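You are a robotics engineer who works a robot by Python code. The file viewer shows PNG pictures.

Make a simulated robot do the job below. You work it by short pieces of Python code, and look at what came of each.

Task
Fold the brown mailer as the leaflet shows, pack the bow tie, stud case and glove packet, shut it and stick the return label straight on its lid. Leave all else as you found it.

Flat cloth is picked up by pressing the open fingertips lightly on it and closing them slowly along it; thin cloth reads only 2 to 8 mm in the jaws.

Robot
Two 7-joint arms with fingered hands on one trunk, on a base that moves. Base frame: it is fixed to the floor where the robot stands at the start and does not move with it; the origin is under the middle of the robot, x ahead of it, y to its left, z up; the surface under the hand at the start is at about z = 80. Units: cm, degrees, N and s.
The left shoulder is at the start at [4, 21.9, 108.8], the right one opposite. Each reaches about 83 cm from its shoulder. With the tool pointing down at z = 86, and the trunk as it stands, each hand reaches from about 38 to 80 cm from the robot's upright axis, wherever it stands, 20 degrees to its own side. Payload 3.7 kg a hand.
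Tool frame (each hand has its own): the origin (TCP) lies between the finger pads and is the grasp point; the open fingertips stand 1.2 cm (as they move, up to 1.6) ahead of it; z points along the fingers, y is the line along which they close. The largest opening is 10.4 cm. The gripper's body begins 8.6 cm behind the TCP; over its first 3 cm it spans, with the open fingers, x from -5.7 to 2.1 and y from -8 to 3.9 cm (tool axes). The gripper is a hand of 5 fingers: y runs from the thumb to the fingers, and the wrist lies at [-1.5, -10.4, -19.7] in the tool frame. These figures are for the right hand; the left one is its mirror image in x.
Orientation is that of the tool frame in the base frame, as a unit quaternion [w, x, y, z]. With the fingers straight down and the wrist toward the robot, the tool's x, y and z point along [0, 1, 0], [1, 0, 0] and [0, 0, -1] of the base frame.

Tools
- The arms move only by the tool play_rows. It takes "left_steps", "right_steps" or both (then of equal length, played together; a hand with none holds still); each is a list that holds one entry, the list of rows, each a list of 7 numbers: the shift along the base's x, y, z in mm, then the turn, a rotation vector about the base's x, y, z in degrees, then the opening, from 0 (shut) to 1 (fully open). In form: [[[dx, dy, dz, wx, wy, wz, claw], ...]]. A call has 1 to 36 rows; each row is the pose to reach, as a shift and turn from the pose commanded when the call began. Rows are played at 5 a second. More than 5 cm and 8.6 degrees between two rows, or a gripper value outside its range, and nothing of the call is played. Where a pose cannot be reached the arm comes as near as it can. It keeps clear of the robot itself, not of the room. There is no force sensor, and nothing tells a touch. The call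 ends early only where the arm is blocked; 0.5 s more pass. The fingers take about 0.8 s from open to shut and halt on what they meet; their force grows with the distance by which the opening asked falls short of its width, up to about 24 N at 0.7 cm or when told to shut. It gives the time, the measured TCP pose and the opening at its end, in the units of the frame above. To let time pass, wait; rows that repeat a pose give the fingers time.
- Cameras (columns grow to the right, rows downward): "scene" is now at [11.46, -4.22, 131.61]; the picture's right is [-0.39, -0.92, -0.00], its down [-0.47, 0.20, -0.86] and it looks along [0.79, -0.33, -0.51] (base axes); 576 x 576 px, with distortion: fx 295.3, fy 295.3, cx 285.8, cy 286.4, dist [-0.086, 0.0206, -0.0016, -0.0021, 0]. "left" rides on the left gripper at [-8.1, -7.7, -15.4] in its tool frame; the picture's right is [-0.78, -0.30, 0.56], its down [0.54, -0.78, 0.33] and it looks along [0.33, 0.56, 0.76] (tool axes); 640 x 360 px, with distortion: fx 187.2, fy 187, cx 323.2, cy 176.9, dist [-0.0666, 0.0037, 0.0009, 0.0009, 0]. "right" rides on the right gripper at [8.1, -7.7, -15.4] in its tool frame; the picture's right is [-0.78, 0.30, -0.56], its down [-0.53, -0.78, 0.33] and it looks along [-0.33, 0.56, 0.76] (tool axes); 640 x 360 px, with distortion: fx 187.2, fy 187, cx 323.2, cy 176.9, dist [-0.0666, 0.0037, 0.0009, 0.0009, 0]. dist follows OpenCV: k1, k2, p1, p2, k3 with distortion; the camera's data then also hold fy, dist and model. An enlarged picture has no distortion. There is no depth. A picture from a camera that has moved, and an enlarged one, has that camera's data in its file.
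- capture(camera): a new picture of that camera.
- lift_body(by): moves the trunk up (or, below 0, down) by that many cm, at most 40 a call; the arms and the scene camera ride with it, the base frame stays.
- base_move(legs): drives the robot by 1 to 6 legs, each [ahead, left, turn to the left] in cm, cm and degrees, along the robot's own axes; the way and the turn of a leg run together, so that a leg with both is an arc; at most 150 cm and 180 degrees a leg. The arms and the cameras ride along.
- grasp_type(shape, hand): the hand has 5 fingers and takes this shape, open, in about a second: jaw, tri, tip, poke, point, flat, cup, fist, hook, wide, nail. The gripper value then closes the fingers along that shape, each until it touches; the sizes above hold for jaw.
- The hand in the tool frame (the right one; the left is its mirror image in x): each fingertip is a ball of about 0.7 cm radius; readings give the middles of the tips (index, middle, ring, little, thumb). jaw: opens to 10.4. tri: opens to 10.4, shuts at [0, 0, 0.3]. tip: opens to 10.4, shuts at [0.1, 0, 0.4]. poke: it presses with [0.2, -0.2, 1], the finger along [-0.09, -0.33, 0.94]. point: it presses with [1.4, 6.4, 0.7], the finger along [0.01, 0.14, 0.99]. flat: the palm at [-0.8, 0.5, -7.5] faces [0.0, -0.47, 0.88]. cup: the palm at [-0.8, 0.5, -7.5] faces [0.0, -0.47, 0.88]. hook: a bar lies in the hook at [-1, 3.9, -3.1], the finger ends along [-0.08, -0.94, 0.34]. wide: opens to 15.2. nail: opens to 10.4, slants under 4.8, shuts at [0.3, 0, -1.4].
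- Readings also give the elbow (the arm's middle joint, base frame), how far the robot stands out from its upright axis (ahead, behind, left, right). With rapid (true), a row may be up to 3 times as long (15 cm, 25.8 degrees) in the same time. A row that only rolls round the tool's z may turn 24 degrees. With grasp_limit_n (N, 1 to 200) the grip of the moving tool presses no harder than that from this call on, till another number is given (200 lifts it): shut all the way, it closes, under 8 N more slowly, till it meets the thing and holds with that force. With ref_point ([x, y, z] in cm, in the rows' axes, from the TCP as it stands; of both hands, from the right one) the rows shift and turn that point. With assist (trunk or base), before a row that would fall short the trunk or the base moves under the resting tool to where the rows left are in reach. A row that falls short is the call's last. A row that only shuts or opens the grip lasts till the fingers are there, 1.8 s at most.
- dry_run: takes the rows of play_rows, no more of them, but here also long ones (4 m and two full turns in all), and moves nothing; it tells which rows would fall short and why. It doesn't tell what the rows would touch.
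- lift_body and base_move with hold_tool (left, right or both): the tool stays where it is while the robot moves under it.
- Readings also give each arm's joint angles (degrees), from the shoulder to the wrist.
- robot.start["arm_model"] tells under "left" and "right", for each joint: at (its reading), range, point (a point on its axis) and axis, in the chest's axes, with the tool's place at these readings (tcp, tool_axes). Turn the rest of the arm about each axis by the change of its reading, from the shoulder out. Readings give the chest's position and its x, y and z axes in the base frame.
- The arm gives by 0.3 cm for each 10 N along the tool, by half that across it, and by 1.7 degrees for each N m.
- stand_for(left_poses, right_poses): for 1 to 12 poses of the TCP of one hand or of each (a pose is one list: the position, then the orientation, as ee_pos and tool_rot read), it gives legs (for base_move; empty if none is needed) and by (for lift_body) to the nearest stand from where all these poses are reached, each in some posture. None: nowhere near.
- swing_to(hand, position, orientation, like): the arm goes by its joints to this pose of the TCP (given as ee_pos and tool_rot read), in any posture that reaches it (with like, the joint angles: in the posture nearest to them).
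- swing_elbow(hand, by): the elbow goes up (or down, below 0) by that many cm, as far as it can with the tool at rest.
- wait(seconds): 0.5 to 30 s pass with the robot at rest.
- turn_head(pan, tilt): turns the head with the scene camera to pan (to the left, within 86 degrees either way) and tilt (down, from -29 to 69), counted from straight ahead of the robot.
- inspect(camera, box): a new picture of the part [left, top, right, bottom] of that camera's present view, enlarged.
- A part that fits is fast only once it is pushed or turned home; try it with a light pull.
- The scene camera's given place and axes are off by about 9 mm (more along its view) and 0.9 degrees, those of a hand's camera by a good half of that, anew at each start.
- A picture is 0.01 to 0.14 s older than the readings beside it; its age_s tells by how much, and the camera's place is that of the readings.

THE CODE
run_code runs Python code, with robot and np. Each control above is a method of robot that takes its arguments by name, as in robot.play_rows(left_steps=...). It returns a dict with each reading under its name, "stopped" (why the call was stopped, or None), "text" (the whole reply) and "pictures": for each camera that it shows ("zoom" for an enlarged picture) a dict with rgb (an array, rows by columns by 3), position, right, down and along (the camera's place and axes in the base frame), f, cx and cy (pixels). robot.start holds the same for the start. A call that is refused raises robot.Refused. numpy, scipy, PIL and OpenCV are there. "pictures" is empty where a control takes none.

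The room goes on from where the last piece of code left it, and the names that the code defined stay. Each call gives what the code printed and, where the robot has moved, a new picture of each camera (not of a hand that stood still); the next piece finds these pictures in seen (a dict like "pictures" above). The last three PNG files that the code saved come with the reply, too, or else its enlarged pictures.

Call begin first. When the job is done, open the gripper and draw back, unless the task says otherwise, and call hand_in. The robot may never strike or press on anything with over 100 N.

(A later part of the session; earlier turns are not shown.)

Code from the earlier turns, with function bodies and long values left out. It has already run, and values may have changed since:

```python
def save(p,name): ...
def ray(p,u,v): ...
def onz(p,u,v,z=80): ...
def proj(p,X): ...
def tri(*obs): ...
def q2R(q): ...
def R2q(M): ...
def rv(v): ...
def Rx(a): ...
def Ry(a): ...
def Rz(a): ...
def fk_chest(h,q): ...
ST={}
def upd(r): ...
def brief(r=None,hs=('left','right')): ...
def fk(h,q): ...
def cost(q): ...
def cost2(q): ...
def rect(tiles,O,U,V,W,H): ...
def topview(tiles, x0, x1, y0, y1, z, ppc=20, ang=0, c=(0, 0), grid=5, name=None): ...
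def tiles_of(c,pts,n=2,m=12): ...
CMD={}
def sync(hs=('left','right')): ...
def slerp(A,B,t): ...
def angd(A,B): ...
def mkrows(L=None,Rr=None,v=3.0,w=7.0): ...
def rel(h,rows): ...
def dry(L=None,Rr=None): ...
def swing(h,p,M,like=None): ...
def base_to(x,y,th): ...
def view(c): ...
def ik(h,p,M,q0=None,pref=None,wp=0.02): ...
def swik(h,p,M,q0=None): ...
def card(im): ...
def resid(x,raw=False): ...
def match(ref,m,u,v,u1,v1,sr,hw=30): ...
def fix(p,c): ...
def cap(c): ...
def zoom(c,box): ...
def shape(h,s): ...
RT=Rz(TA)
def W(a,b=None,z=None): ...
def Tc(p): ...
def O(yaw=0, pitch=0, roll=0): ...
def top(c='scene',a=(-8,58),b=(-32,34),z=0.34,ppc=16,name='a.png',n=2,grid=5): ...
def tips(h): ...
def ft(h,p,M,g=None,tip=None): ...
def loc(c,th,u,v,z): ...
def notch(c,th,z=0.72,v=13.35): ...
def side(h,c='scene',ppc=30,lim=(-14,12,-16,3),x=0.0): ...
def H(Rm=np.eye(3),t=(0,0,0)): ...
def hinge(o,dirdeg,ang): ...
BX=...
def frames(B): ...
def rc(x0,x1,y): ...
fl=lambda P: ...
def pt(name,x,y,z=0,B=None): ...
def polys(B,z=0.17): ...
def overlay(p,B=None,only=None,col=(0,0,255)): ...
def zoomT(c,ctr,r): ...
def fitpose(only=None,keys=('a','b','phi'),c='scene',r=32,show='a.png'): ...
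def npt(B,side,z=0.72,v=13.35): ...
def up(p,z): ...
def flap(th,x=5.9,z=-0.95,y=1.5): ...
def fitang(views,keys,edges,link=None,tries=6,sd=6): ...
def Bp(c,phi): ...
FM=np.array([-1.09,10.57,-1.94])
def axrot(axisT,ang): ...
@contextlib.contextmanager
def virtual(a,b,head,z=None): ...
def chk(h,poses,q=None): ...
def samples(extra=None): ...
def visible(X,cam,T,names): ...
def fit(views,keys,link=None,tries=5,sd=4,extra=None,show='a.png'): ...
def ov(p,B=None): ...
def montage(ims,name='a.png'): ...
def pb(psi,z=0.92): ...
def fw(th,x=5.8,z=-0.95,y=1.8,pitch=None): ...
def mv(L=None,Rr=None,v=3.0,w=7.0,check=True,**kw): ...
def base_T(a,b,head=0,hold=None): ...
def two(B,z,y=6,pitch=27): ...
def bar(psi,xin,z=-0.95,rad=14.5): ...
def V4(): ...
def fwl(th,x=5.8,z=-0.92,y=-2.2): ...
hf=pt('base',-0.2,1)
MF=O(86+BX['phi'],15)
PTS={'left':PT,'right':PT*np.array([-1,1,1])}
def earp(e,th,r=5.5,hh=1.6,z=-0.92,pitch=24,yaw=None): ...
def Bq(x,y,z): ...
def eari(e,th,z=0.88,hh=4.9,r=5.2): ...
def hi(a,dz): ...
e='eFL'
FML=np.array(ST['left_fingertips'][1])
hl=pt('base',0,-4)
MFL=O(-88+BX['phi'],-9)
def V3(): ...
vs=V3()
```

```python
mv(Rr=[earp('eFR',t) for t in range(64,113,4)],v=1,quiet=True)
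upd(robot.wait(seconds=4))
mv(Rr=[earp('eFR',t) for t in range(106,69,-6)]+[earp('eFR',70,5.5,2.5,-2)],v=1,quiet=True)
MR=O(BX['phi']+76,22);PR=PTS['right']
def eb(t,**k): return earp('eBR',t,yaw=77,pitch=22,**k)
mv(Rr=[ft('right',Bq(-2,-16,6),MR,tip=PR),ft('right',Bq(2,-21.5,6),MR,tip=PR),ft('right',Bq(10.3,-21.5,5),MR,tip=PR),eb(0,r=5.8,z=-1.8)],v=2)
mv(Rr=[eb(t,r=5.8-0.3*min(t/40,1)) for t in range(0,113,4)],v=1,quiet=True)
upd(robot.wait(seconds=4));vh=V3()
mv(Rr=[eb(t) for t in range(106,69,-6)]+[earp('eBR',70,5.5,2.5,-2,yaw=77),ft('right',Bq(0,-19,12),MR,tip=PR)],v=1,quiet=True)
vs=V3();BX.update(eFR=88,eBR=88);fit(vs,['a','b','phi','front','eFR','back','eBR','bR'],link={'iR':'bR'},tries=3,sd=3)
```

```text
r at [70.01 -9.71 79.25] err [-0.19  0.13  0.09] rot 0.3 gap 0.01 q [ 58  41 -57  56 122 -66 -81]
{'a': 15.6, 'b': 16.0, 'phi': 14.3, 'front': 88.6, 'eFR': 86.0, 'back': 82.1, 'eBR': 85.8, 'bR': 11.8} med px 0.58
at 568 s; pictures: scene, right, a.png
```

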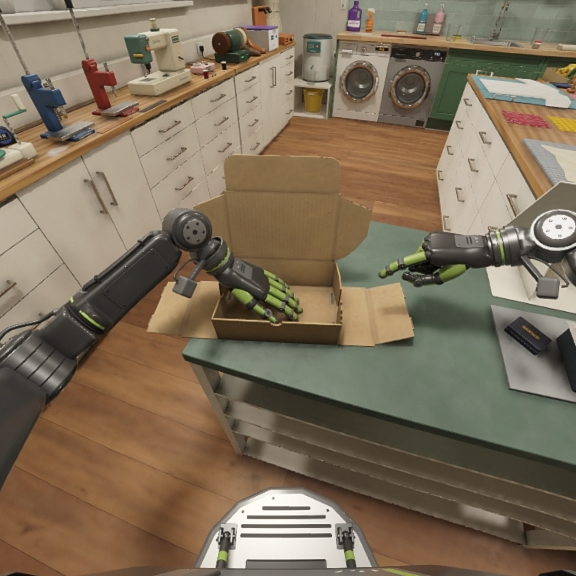

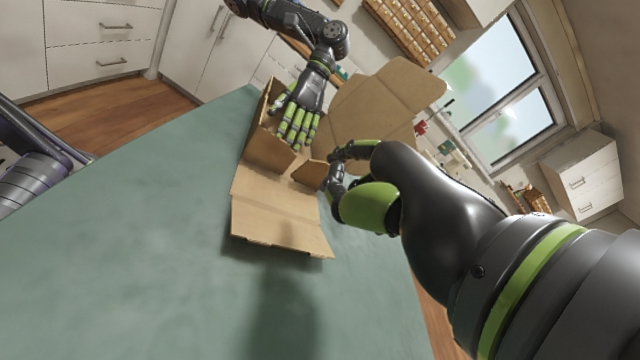

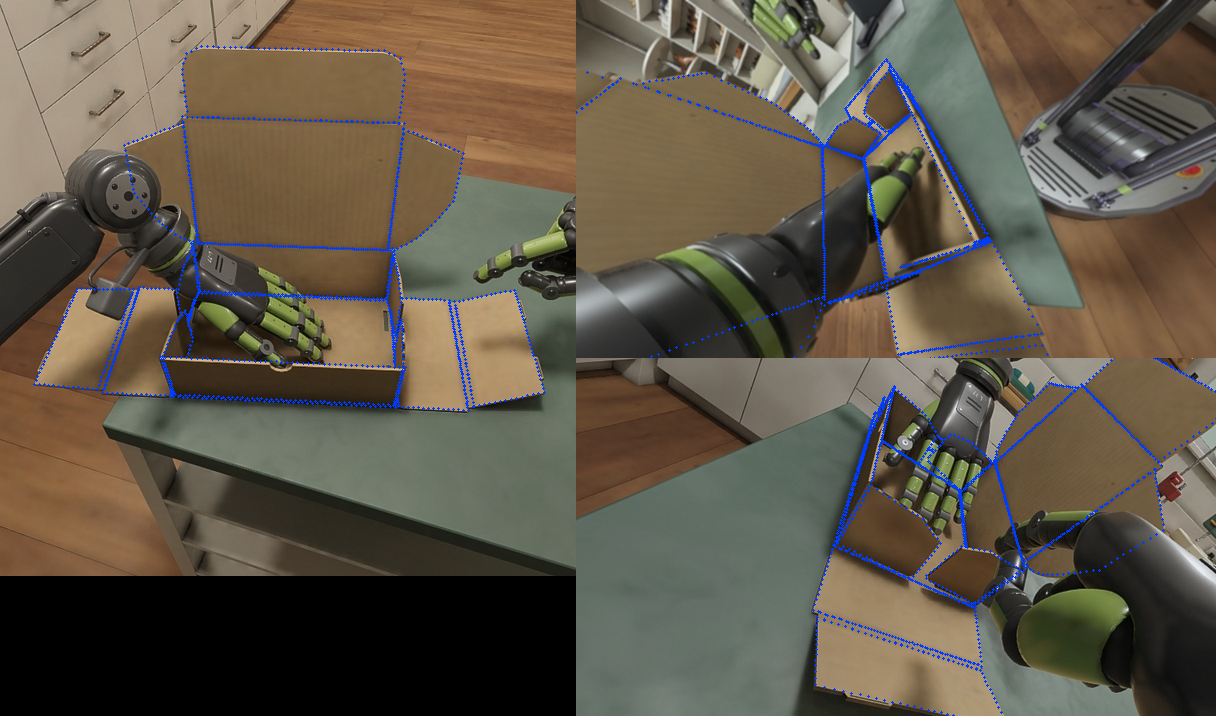

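```python
mv(L=[ft('left',up(hl,2.5),MFL,tip=FML)],quiet=True)
hl=pt('base',0,-2);MFL=O(-88+BX['phi'],-12)
mv(L=[ft('left',up(hl,2.5),MFL,tip=FML),ft('left',up(hl,-0.2),MFL,tip=FML)],v=1.2)
mv(Rr=[ft('right',Bq(-2,-26,14),O(BX['phi']+80,20),tip=PR)],quiet=True)
shape('right','nail');mv(Rr=[(None,None,0.44),None,None,None],quiet=True);TH=np.array(ST['right_fingertips'][4]);print(TH)
THS={'right':TH}
def sidep(sd,s,inn,x=5.7,z=-0.95,pitch=15,xb=-1.5,yaw=80):
    h='right' if sd=='R' else 'left';k=1 if sd=='R' else -1
    B=dict(BX,**{'s'+sd:s,'b'+sd:inn/2,'i'+sd:inn/2})
    return ft(h,pt('i'+sd,x,k*xb,z,B),O(BX['phi']+k*yaw,pitch),tip=THS[h])
a0=ft('right',Bq(-1.5,-28,1.0),O(BX['phi']+80,17),tip=TH);a1=ft('right',Bq(-1.5,-25.1,1.0),O(BX['phi']+80,17),tip=TH)
print(Bq(-1.5,-28,1.0),Bq(-1.5,-25.1,1),pt('iR',6.9,-1.5),pt('iR',5.7,-1.5,-0.95))
chk('right',[a0,sidep('R',45,40),sidep('R',90,50)],ST['right_joint angles'])
mv(Rr=[hi(a0,7),hi(a0,2.5)],quiet=True)
montage([zoomT('scene',Bq(0,-30,4),18),zoomT('right',Bq(-1,-24,2),9)])
```

```text
l at [55.89 20.76 80.51] err [0.03 0.13 0.43] rot 1.7 gap 9.61 q [ 57  28 -52  85  77 -87 -46]
right nail 9.59 [[0.07, 5.61, 0.25], [-0.84, -0.39, -4.82], [-2.53, -0.75, -5.62], [-3.59, -0.94, -6.13], [0.15, -5.44, 0.32]]
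[ 0.03 -3.1  -1.55]
[ 21.07 -11.46   1.  ] [20.36 -8.65  1.  ] [20.57 -9.49  3.05] [20.4  -8.79  1.7 ]
r [ 34  49 -30  86 104 -72 -65] 0.0 0.0 elbow [ -2. -38.  13.] wrist [ 24. -24.  16.]
r [ 43  33 -21  98  86 -87 -39] 0.0 0.0 elbow [  2. -30.  11.] wrist [ 21. -14.  27.]
r [ 47  18 -26  97  73 -86 -30] 0.0 0.0 elbow [  3. -22.  10.] wrist [19. -4. 28.]
at 575 s; pictures: scene, right, left, a.png
```

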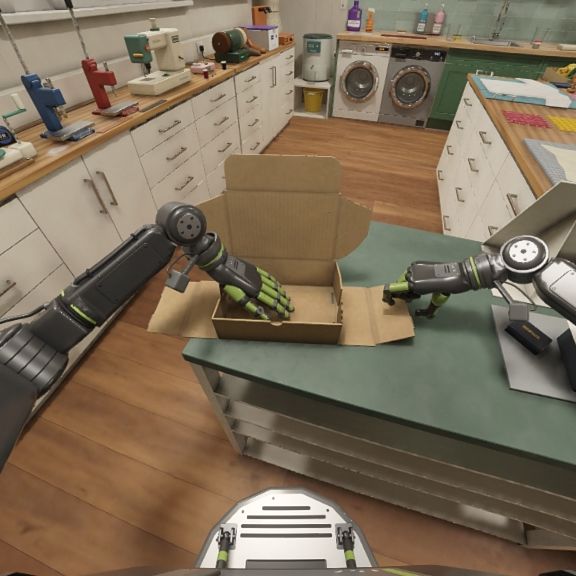

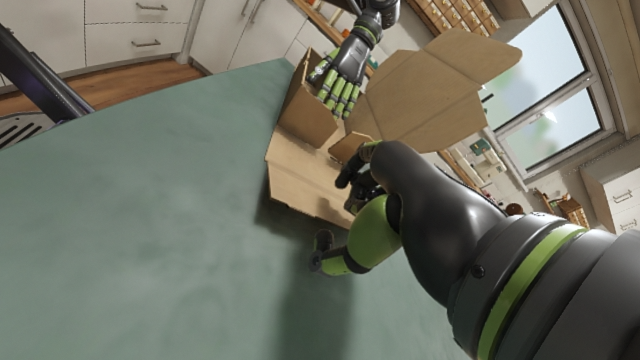

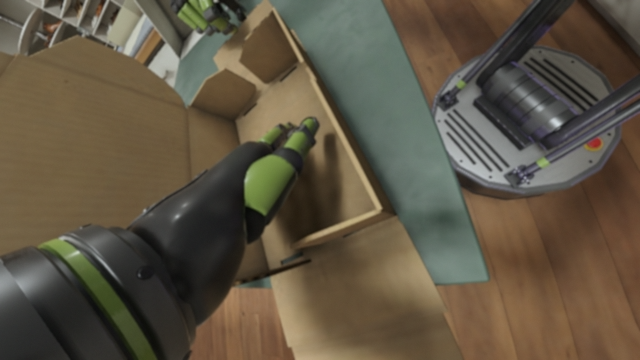

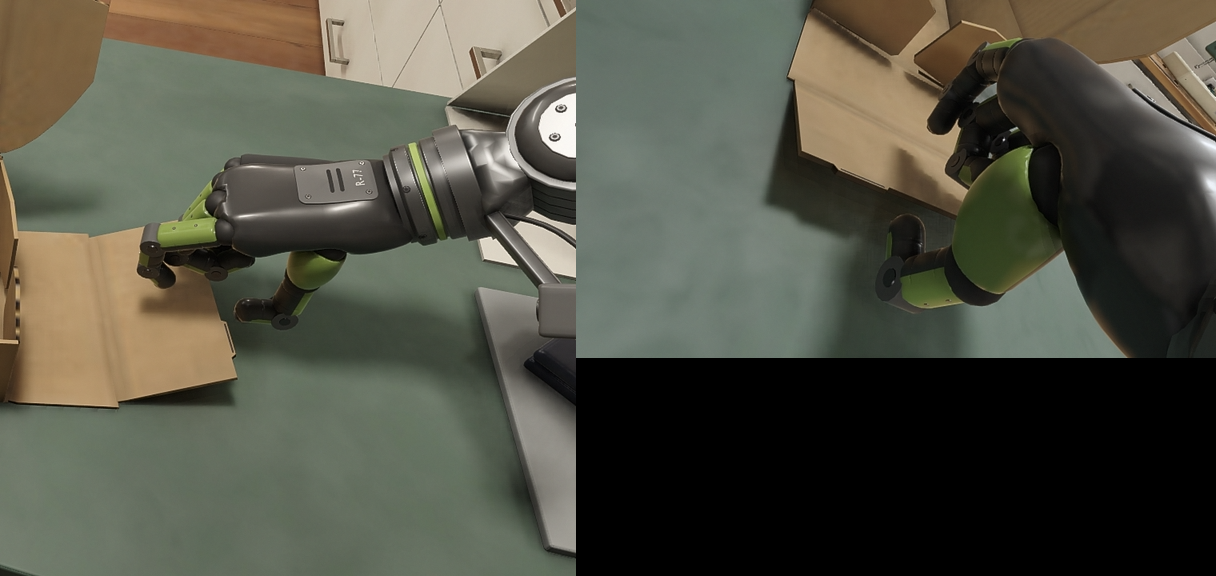

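```python
a0=ft('right',Bq(-1.5,-27.8,1.25),O(BX['phi']+80,20),tip=TH);a1=ft('right',Bq(-1.5,-25.1,1.25),O(BX['phi']+80,20),tip=TH)
mv(Rr=[a0,a1],v=0.9,quiet=True)
mv(Rr=[sidep('R',s,24+min(s,30)*0.45,pitch=20-s*0.1) for s in range(0,46,3)],v=1)
def VR(): return [zoomT('scene',pt('base',0,-10,6),18),zoomT('left',pt('base',0,-12,6),13),zoomT('right',pt('base',-2,-14,5),12)]
BX.update(sR=45,bR=19,iR=19);fit(VR(),['a','b','phi','sR','bR'],link={'iR':'bR'},tries=4,sd=3)
```

```text
r at [59.14 -3.38 90.77] err [0.   0.03 0.1 ] rot 0.2 gap 4.67 q [ 66  53 -62  98 111 -59 -44]
{'a': 15.5, 'b': 16.0, 'phi': 14.2, 'sR': 34.1, 'bR': 27.7} med px 0.77
at 581 s; pictures: scene, right, a.png
```

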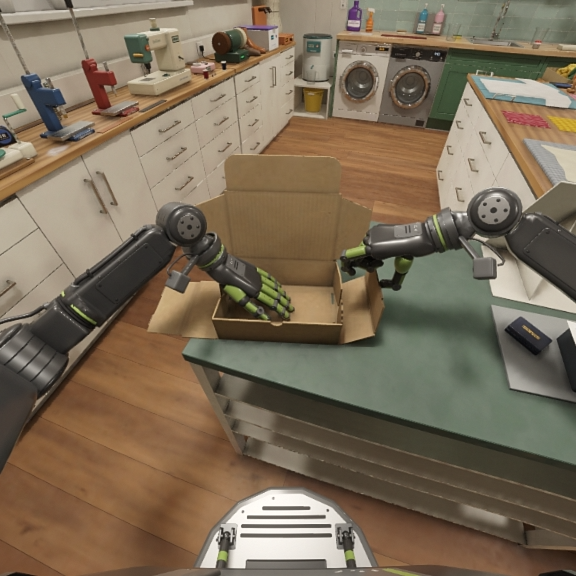

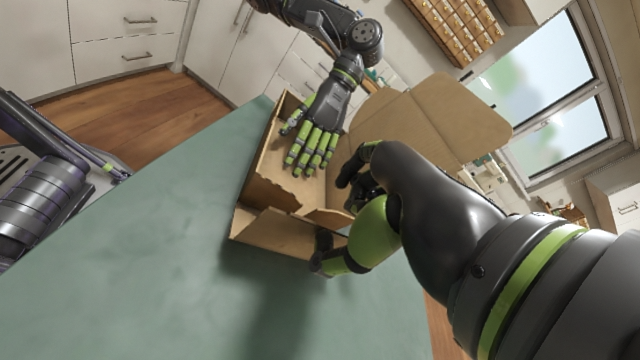

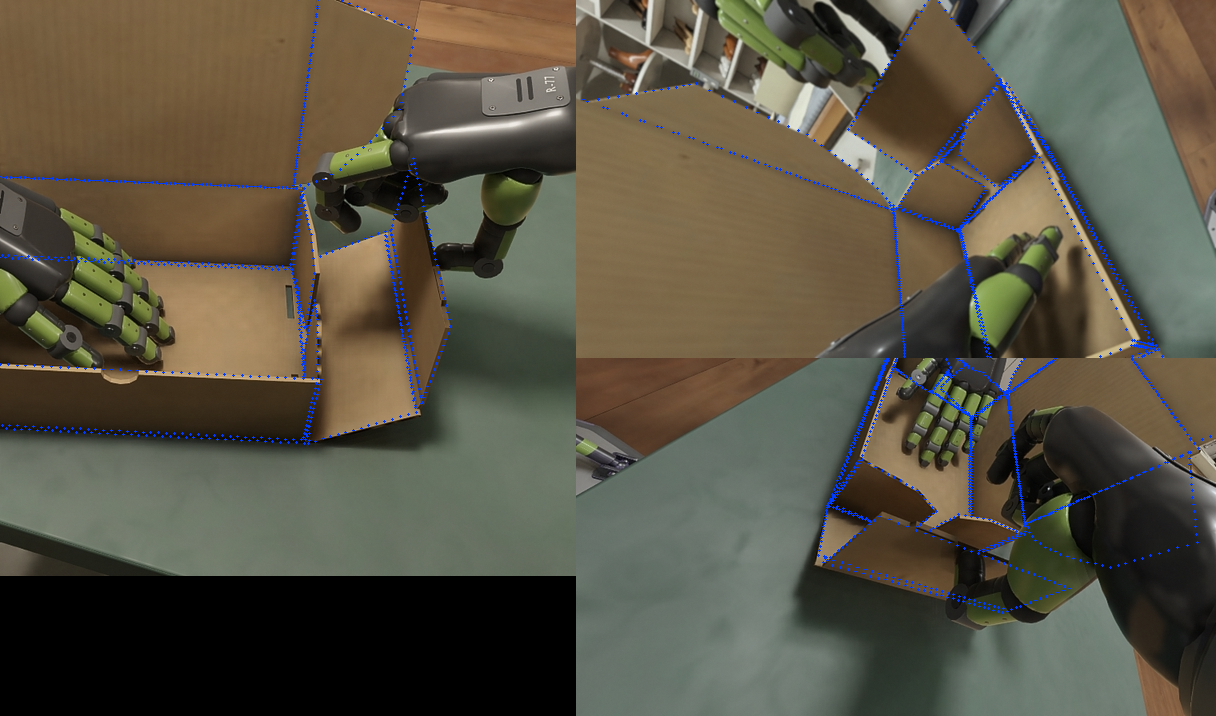

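```python
mv(Rr=[sidep('R',s,56+(s-34)*0.1,pitch=15-(s-34)*0.2,x=5.6) for s in range(34,91,4)],v=1)
BX.update(sR=86,bR=33,iR=33);fit(VR(),['a','b','phi','sR','bR','back'],link={'iR':'bR'},tries=4,sd=3)
```

```text
r at [57.55  8.14 90.15] err [-0.11  0.06  0.11] rot 0.4 gap 4.63 q [ 77  33 -73  95  93 -62 -20]
{'a': 15.5, 'b': 15.8, 'phi': 14.2, 'sR': 88.6, 'bR': 31.9, 'back': 81.9} med px 0.88
at 585 s; pictures: scene, right, a.png
```

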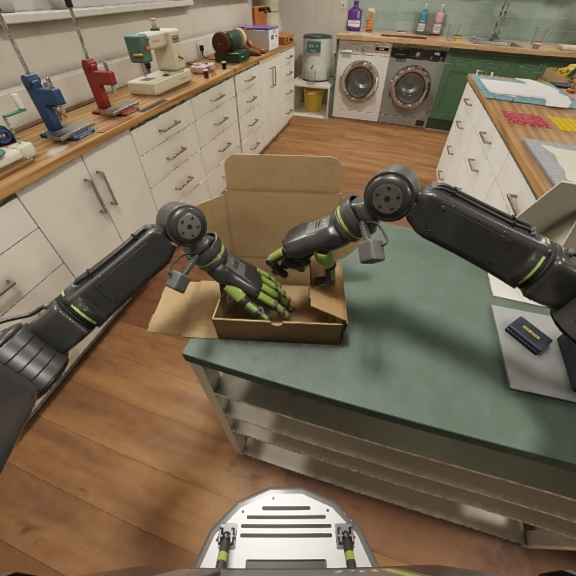

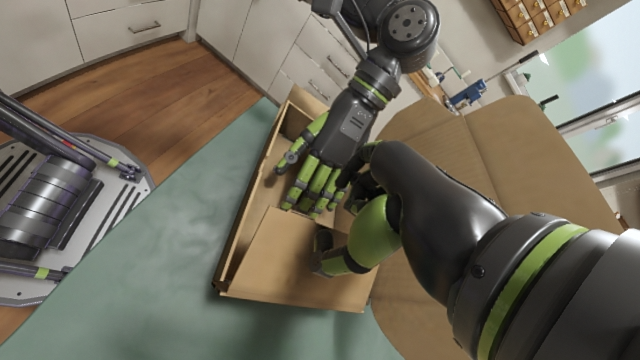

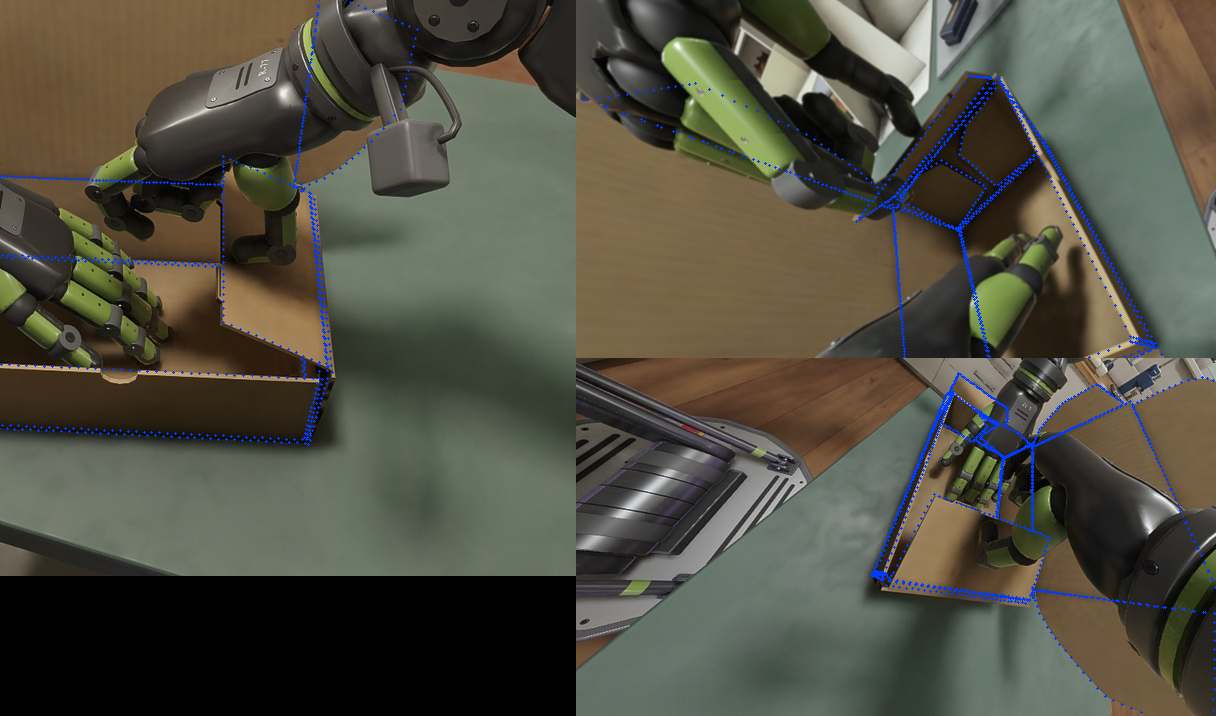

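```python
mv(Rr=[sidep('R',89,i,pitch=4-(i-64)*0.1,x=5.6) for i in range(64,113,4)],v=1)
upd(robot.wait(seconds=4));vh=VR()
mv(Rr=[sidep('R',89,i,pitch=4-(i-64)*0.1,x=5.6) for i in range(106,63,-7)]+[sidep('R',s,50,pitch=6,x=5.6) for s in (85,78,70,62,54)],v=1.2)
mv(Rr=[ft('right',Bq(-1.5,-21,17),O(BX['phi']+80,10),tip=TH)],quiet=True)
vs=VR()
BX.update(sR=89,bR=55,iR=55);fit(vh,['a','b','phi','sR','bR','iR','back'],tries=4,sd=4,show='b.png')
BX.update(sR=65,bR=30,iR=30);fit(vs,['sR','bR','iR','back','eFR','eBR'],tries=5,sd=5)
```

```text
r at [57.48  9.14 85.33] err [-0.04  0.13  0.35] rot 0.4 gap 4.57 q [ 75  30 -78  92  89 -60 -20]
r at [58.64 -0.49 91.09] err [-0.    0.14  0.05] rot 0.4 gap 4.6 q [ 73  47 -68  98 102 -64 -32]
{'a': 15.5, 'b': 16.1, 'phi': 14.1, 'sR': 90.4, 'bR': 92.3, 'iR': 16.6, 'back': 84.2} med px 0.74
{'sR': 64.1, 'bR': 38.9, 'iR': 29.3, 'back': 84.2, 'eFR': 86.2, 'eBR': 89.7} med px 1.06
at 597 s; pictures: scene, right, b.png, a.png
```

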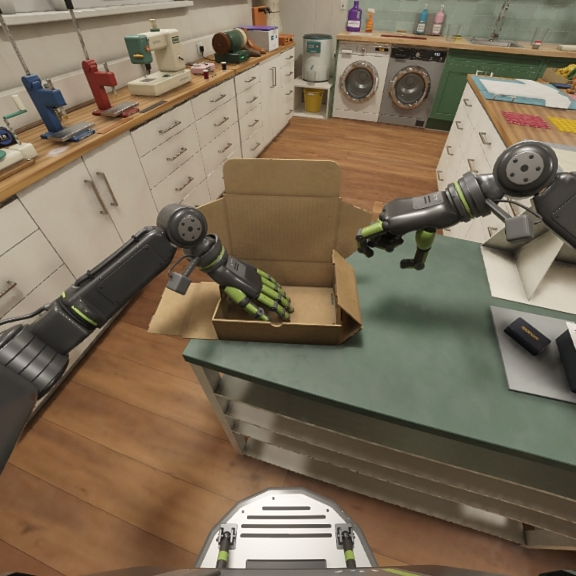

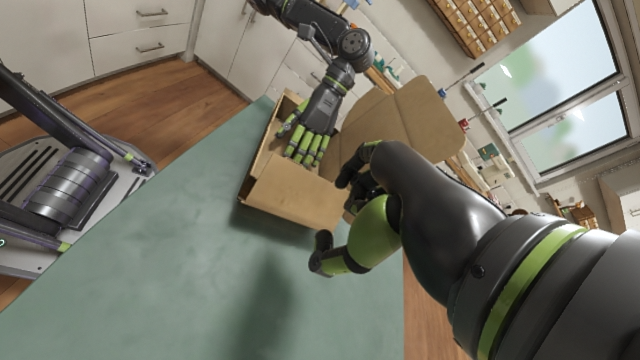

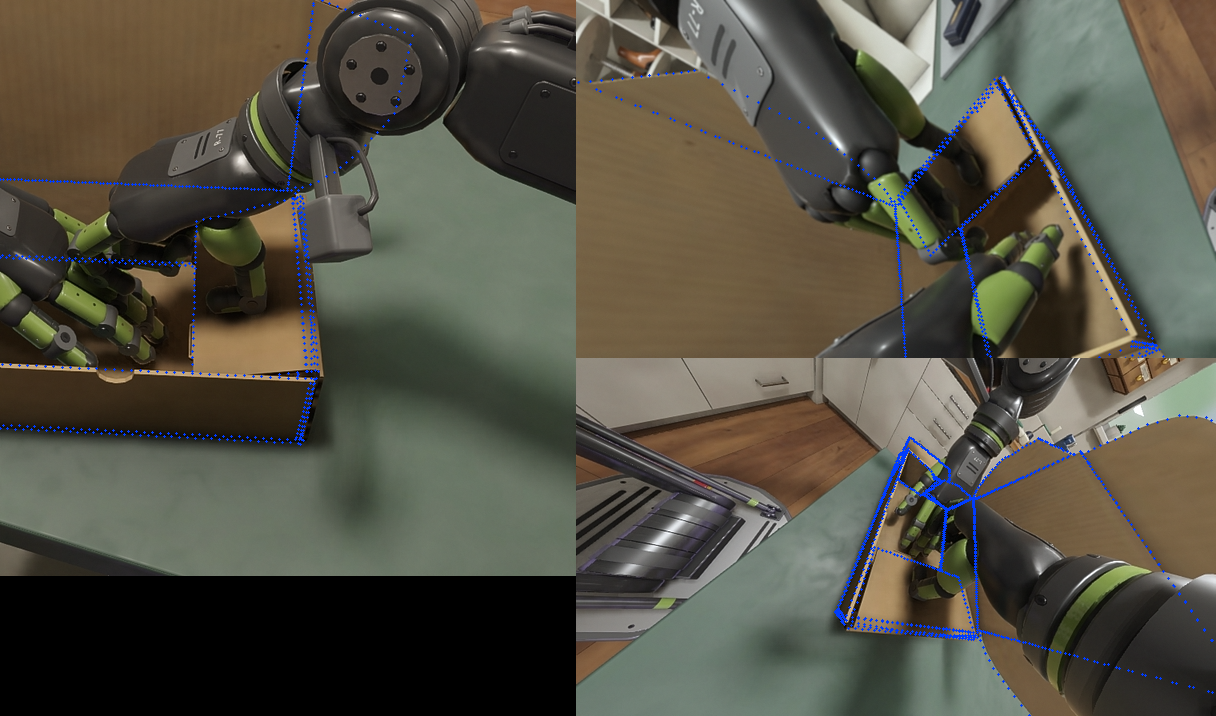

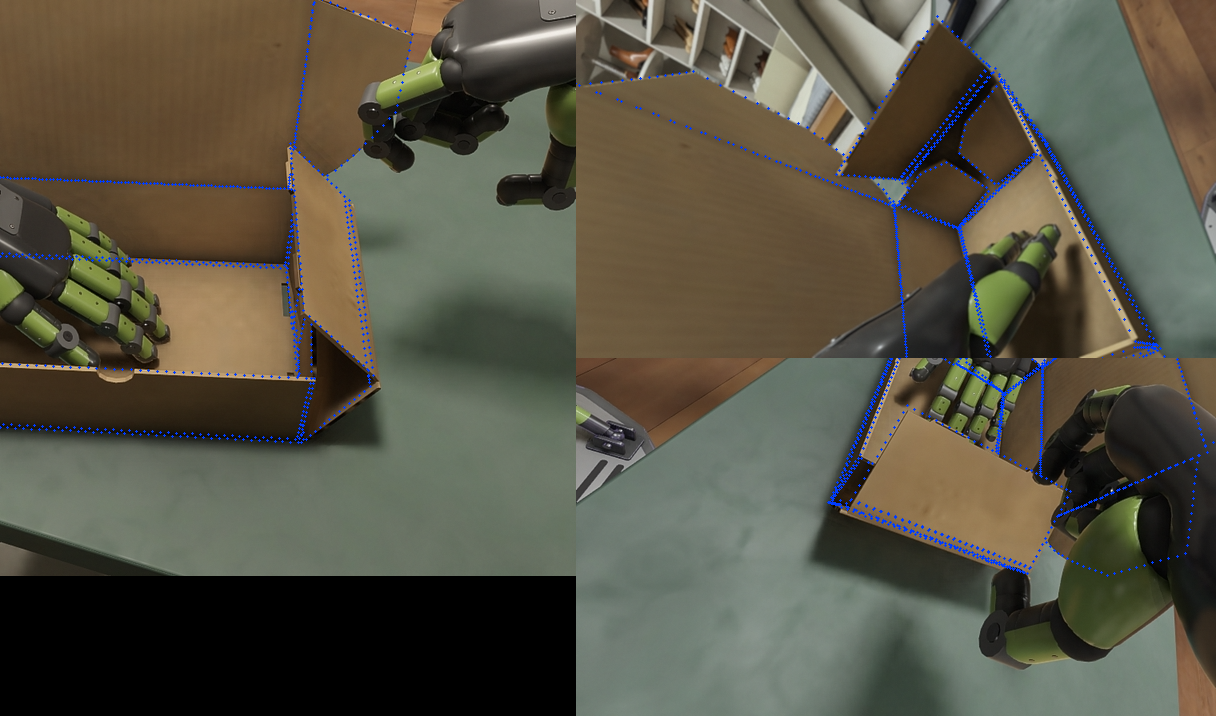

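```python
shape('right','jaw');upd(robot.wait(seconds=0.8));print(ST['right_fingertips'])
def roll(sd,s,inn,sep,r=5.0,pitch=0,z=-0.9,xb=-1.6):
    h='right' if sd=='R' else 'left';k=1 if sd=='R' else -1
    b_=min(90,inn*0.6);B=dict(BX,**{'s'+sd:s,'b'+sd:b_,'i'+sd:inn-b_})
    g=float(np.clip((sep-1.45)/10.4,0,1))
    return ft(h,pt('i'+sd,r,k*xb,z,B),O(BX['phi']+k*90,pitch),g,tip=[0,sep/2,0.4])
def rollB(sd,i0=90):
    out=[]
    for psi in np.linspace(0,40,9)[1:]:
        out.append(roll(sd,90,90+psi,11.85-(11.85-6.0)*psi/40,pitch=max(0,12-psi*0.5)))
    ps=np.linspace(40,90,200);sp=-11.2+5*np.cos(np.radians(ps))+0.9*np.sin(np.radians(ps))+12.8
    for s_ in np.linspace(6.0,2.5,9)[1:]:
        out.append(roll(sd,90,90+np.interp(-s_,-sp,ps),s_))
    return out
A=[roll('R',64+26*k,68+22*k,11.85,pitch=25-13*k) for k in np.linspace(0,1,9)];Bw=rollB('R')
mv(Rr=[roll('R',64,68,11.85,pitch=25,z=-4),roll('R',64,68,11.85,pitch=25,z=-2)],v=2,quiet=True)
mv(Rr=A+Bw[:8],v=1.5);print(tips('right'))
montage(VR())
```

```text
right jaw 9.52 [[0.63, 5.68, 0.28], [-1.13, 5.49, 0.38], [-2.68, 5.02, 0.25], [-4.33, 4.65, -1.41], [0.09, -5.86, 0.18]]
[[0.57, 5.78, 0.29], [-1.12, 5.81, 0.45], [-2.76, 5.97, 0.1], [-4.3, 5.73, -1.98], [0.03, -6.03, 0.05]]
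r at [57.45  2.43 85.36] err [-0.11  0.19  0.03] rot 0.3 gap 6.36 q [ 73  39 -74  93  99 -66 -39]
[[14.43 11.17  4.86]
 [16.41  9.73  4.97]
 [18.07 10.57  5.34]
 [19.29 11.27  6.63]
 [16.97  3.19  5.02]]
at 604 s; pictures: scene, right, a.png
```

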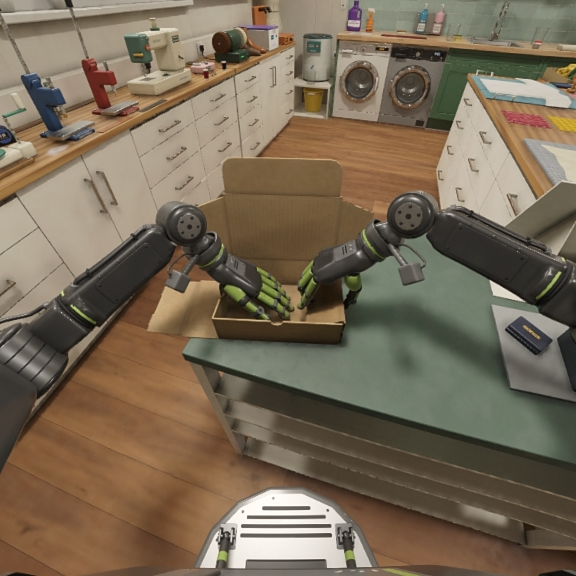

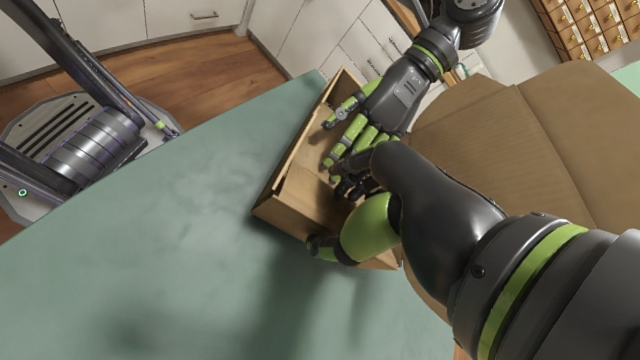

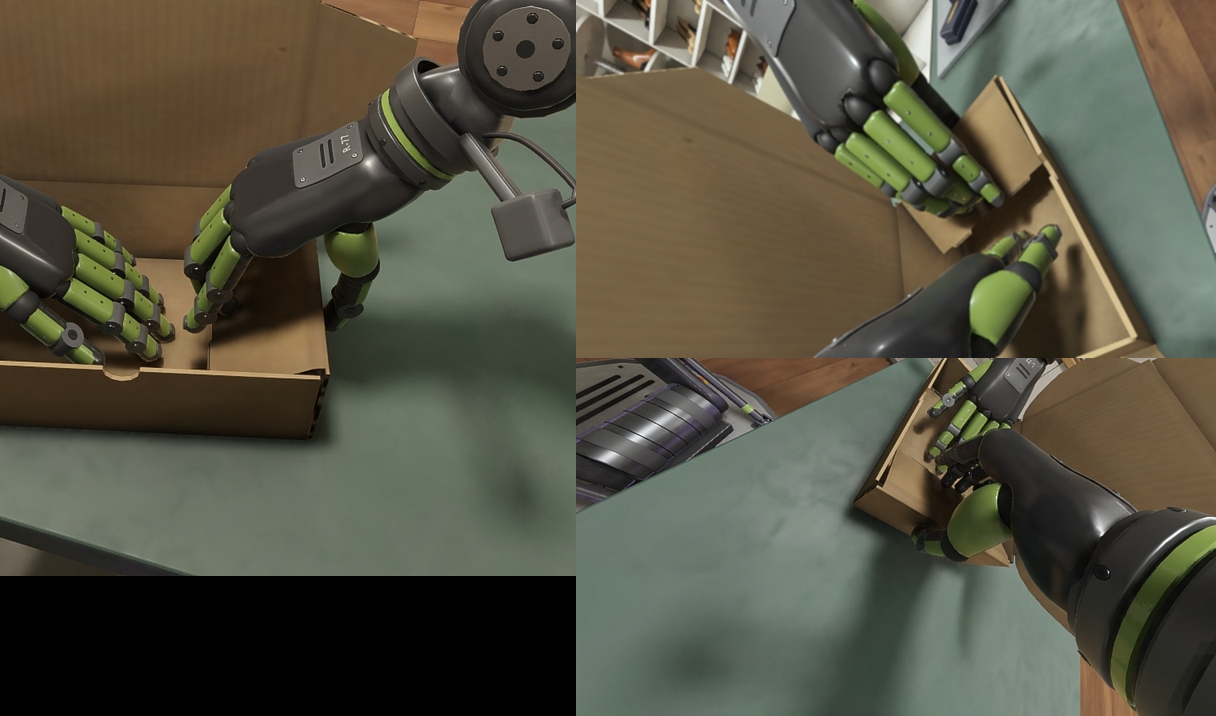

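```python
print(ST['right_fingertips'])
mv(Rr=Bw[8:],v=1.5,grasp_limit_n=14);print(ST['right_fingertips'])
def Bc(p): return Rz(-BX['phi'])@(np.array(p)-[BX['a'],BX['b'],0])
print(np.array([Bc(t) for t in tips('right')]))
montage(VR())
```

```text
[[0.48, 5.12, 0.51], [-1.09, 3.23, 0.4], [-2.91, 3.64, 0.04], [-4.27, 4.02, -1.25], [-0.02, -3.24, 0.33]]
r at [57.65  0.72 82.74] err [-0.11  0.21  0.02] rot 0.3 gap 5.33 q [ 70  41 -74  93  99 -64 -43]
[[0.54, 4.72, 0.51], [-1.04, 3.04, 0.39], [-2.73, 3.54, 0.01], [-4.16, 3.72, -1.17], [0.0, -2.27, 0.22]]
[[ -2.24  -6.61   2.24]
 [ -0.65  -8.29   2.36]
 [  1.04  -7.78   2.75]
 [  2.46  -7.6    3.93]
 [ -1.68 -13.6    2.52]]
at 606 s; pictures: scene, right, a.png
```

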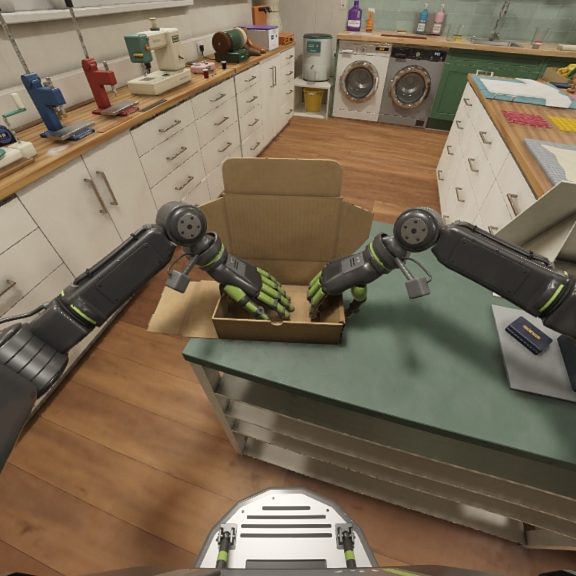

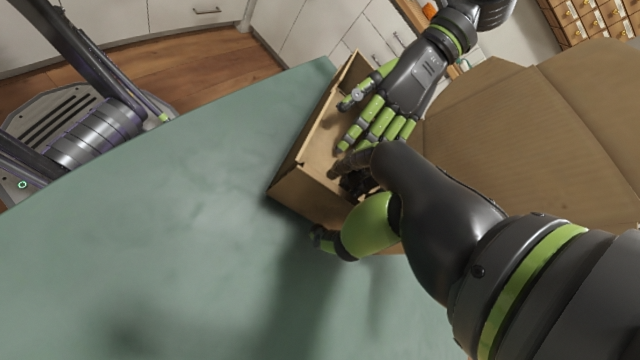

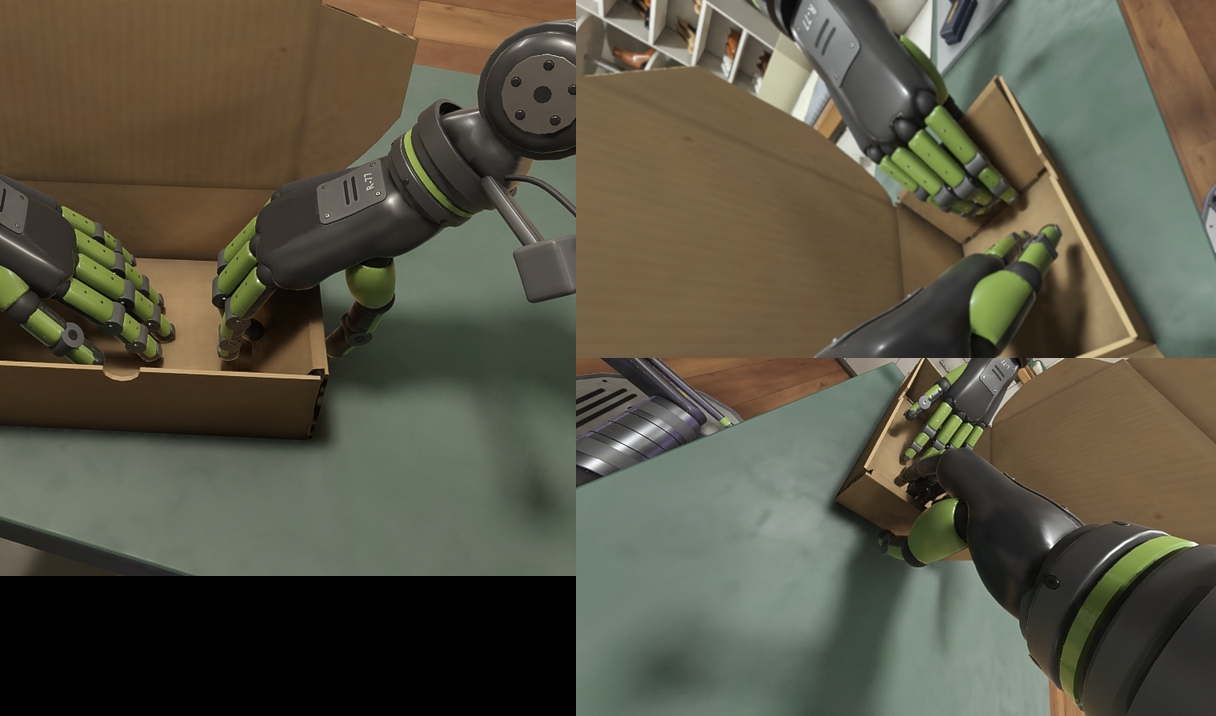

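```python
for k in range(3):
    mv(Rr=[None]*6,quiet=True);print(ST['right_finger_gap'],np.array([Bc(t) for t in tips('right')])[:,1:].ravel())
montage(VR())
```

```text
2.64 [ -8.82   2.61  -9.03   2.37  -9.08   2.91  -9.14   4.07 -12.65   2.66]
2.63 [ -8.89   2.52  -9.03   2.37  -9.07   2.9   -9.13   4.05 -12.65   2.66]
2.65 [ -8.88   2.54  -9.12   2.26  -9.07   2.92  -9.14   4.07 -12.64   2.67]
at 612 s; pictures: scene, right, a.png
```

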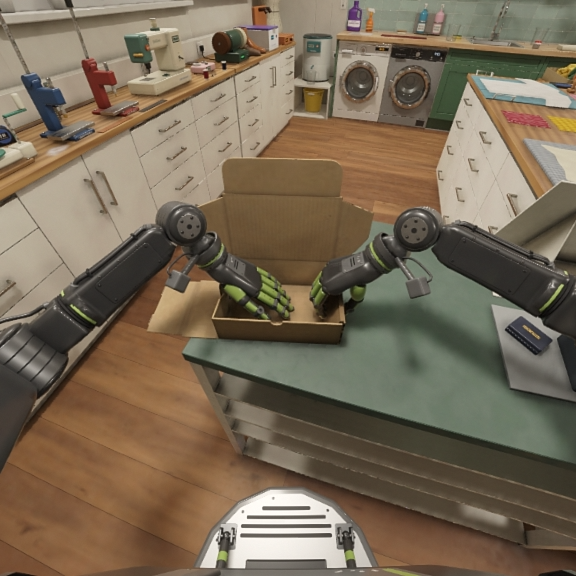

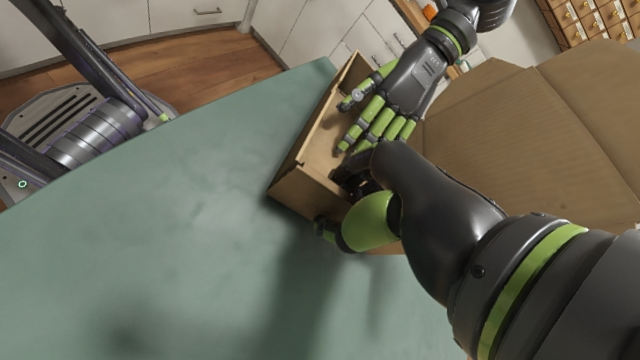

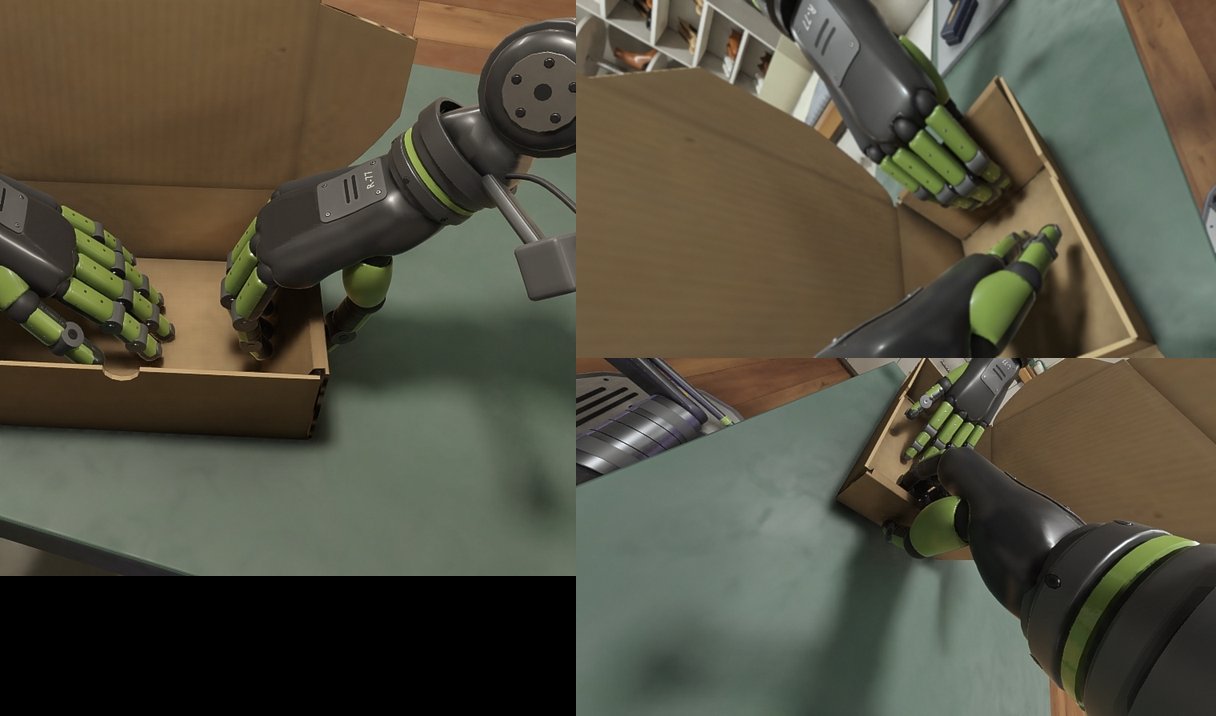

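```python
mv(Rr=[(None,None,0.0)]+[None]*5,quiet=True,grasp_limit_n=200);print(ST['right_finger_gap'],np.array([Bc(t) for t in tips('right')])[:,1:].ravel())
mv(Rr=[None]*8,quiet=True);print(ST['right_finger_gap'],np.array([Bc(t) for t in tips('right')])[:,1:].ravel())
montage([zoomT('scene',pt('base',0,-11,4),9),zoomT('left',pt('base',0,-11,3),8),zoomT('right',pt('base',-5,-12,4),7)])
```

```text
2.01 [ -9.4    2.54  -9.34   2.34  -9.39   2.8   -9.3    4.14 -12.52   2.56]
2.02 [ -9.6    2.56  -9.65   2.28  -9.68   2.82  -9.43   4.07 -12.42   2.72]
at 616 s; pictures: scene, right, a.png
```

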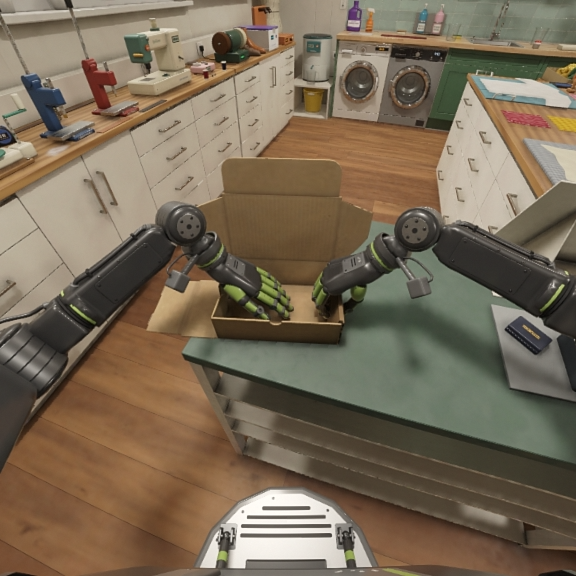

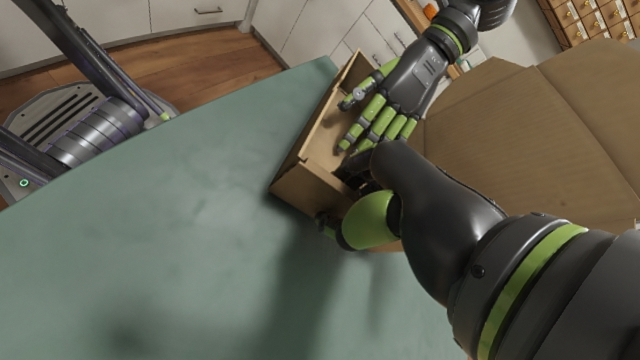

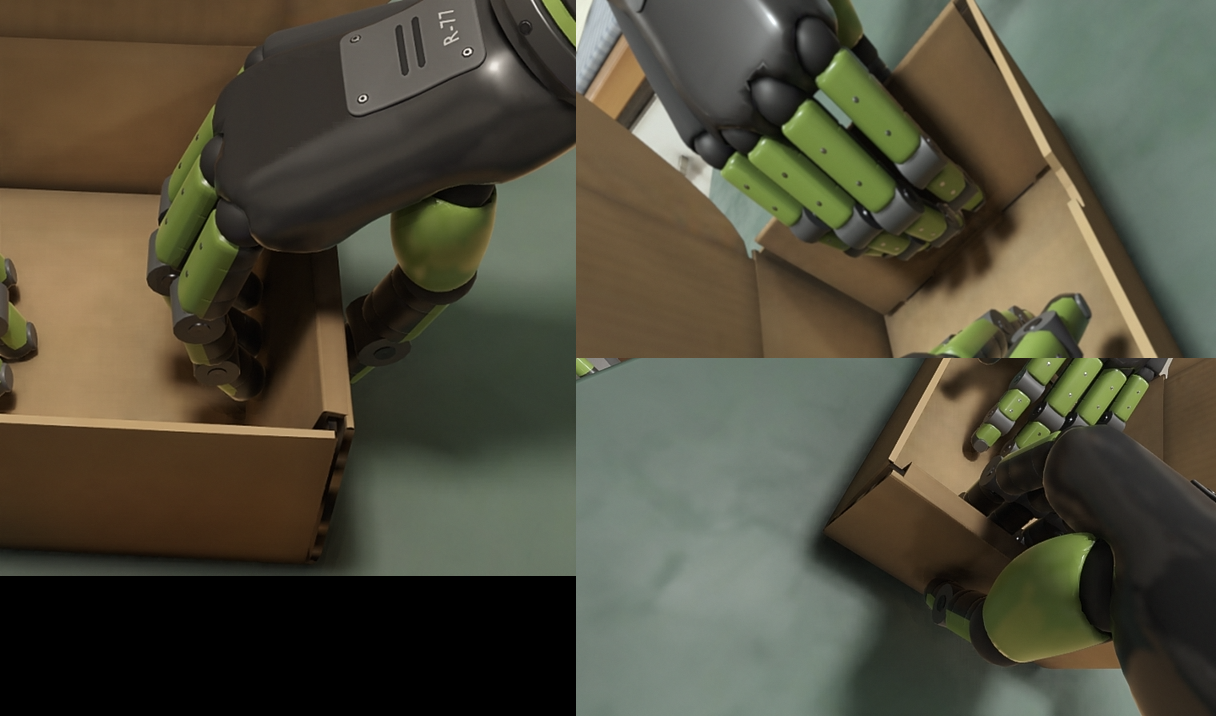

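```python
dy=RT@Rz(BX['phi'])@np.array([0,1.,0])
for k in range(3):
    mv(Rr=[(CMD['right'][0]-0.1*dy,None,0.0)]+[None]*6,quiet=True);print(ST['right_finger_gap'],np.array([Bc(t) for t in tips('right')])[:,1:].ravel())
montage([zoomT('scene',pt('base',0,-11,4),9),zoomT('left',pt('base',-4,-11,0.5),3.5),zoomT('left',pt('base',4,-11,0.5),3.5)])
```

```text
2.01 [ -9.74   2.61  -9.8    2.33  -9.82   2.87  -9.57   4.12 -12.5    2.78]
1.94 [ -9.67   2.51  -9.85   2.34  -9.81   2.67  -9.5    4.02 -12.23   2.62]
1.28 [-10.22   2.57 -10.32   2.16 -10.24   2.74 -10.13   3.91 -12.2    2.58]
at 620 s; pictures: scene, right, a.png
```

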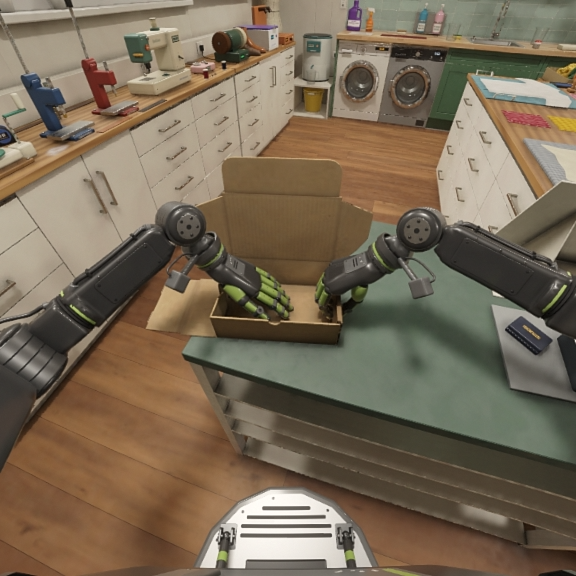

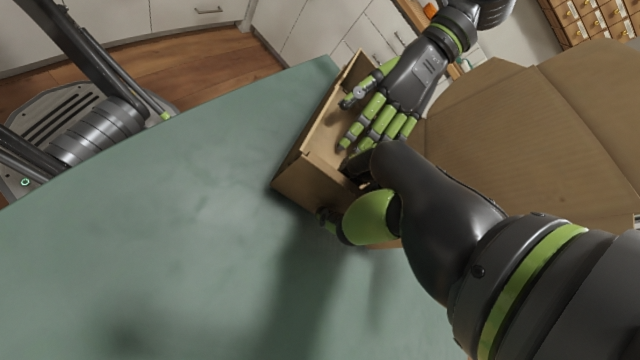

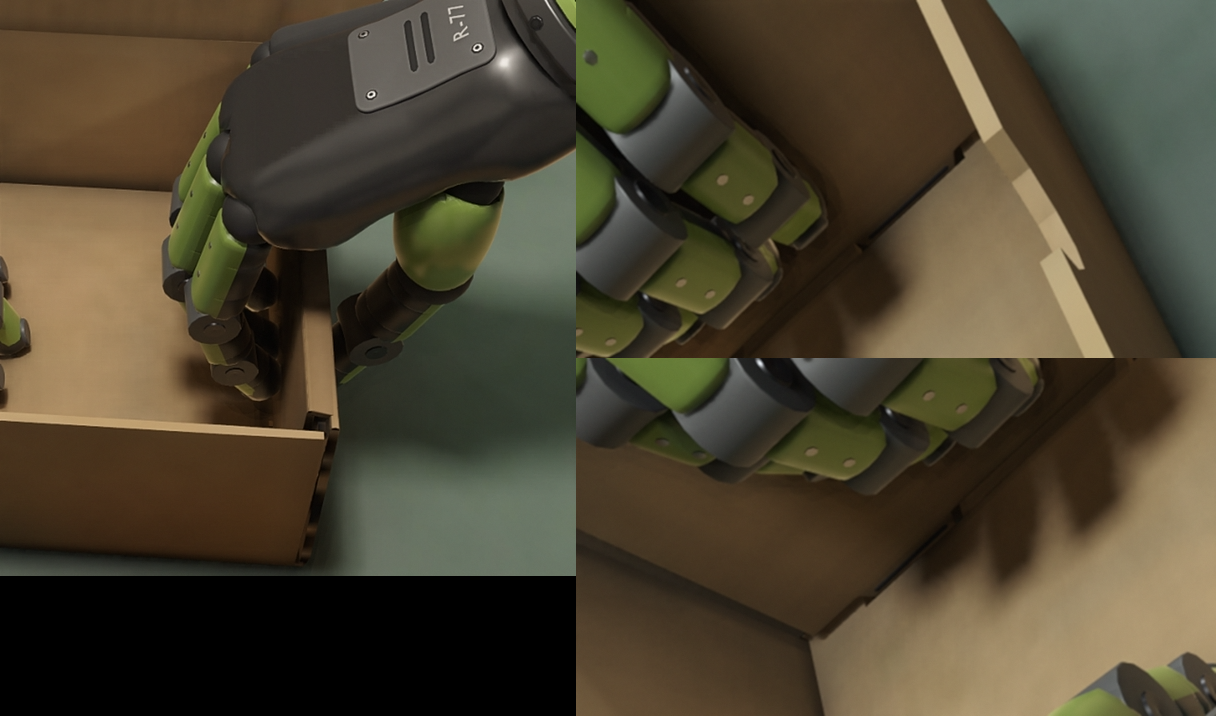

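```python
mv(Rr=[(None,None,0.45),None,None,None],quiet=True)
mv(Rr=[(CMD['right'][0]+[0,0,10],None)],v=2,quiet=True)
mv(Rr=[(W(Bq(-3,-18,15)),O(BX['phi']+80,10))],quiet=True)
upd(robot.wait(seconds=2))
vs=VR();BX.update(sR=90,bR=90,iR=90,eFR=90,eBR=90,b=16.5,back=86)
fit(vs,['a','b','phi','front','back'],tries=3,sd=2,show='b.png')
montage([zoomT('scene',pt('base',0,-11,4),9),zoomT('left',pt('base',0,-11,2.5),6),zoomT('right',pt('base',0,-11,4),8)])
```

```text
{'a': 15.5, 'b': 16.3, 'phi': 13.5, 'front': 88.0, 'back': 86.0} med px 1.18
at 627 s; pictures: scene, right, b.png, a.png
```

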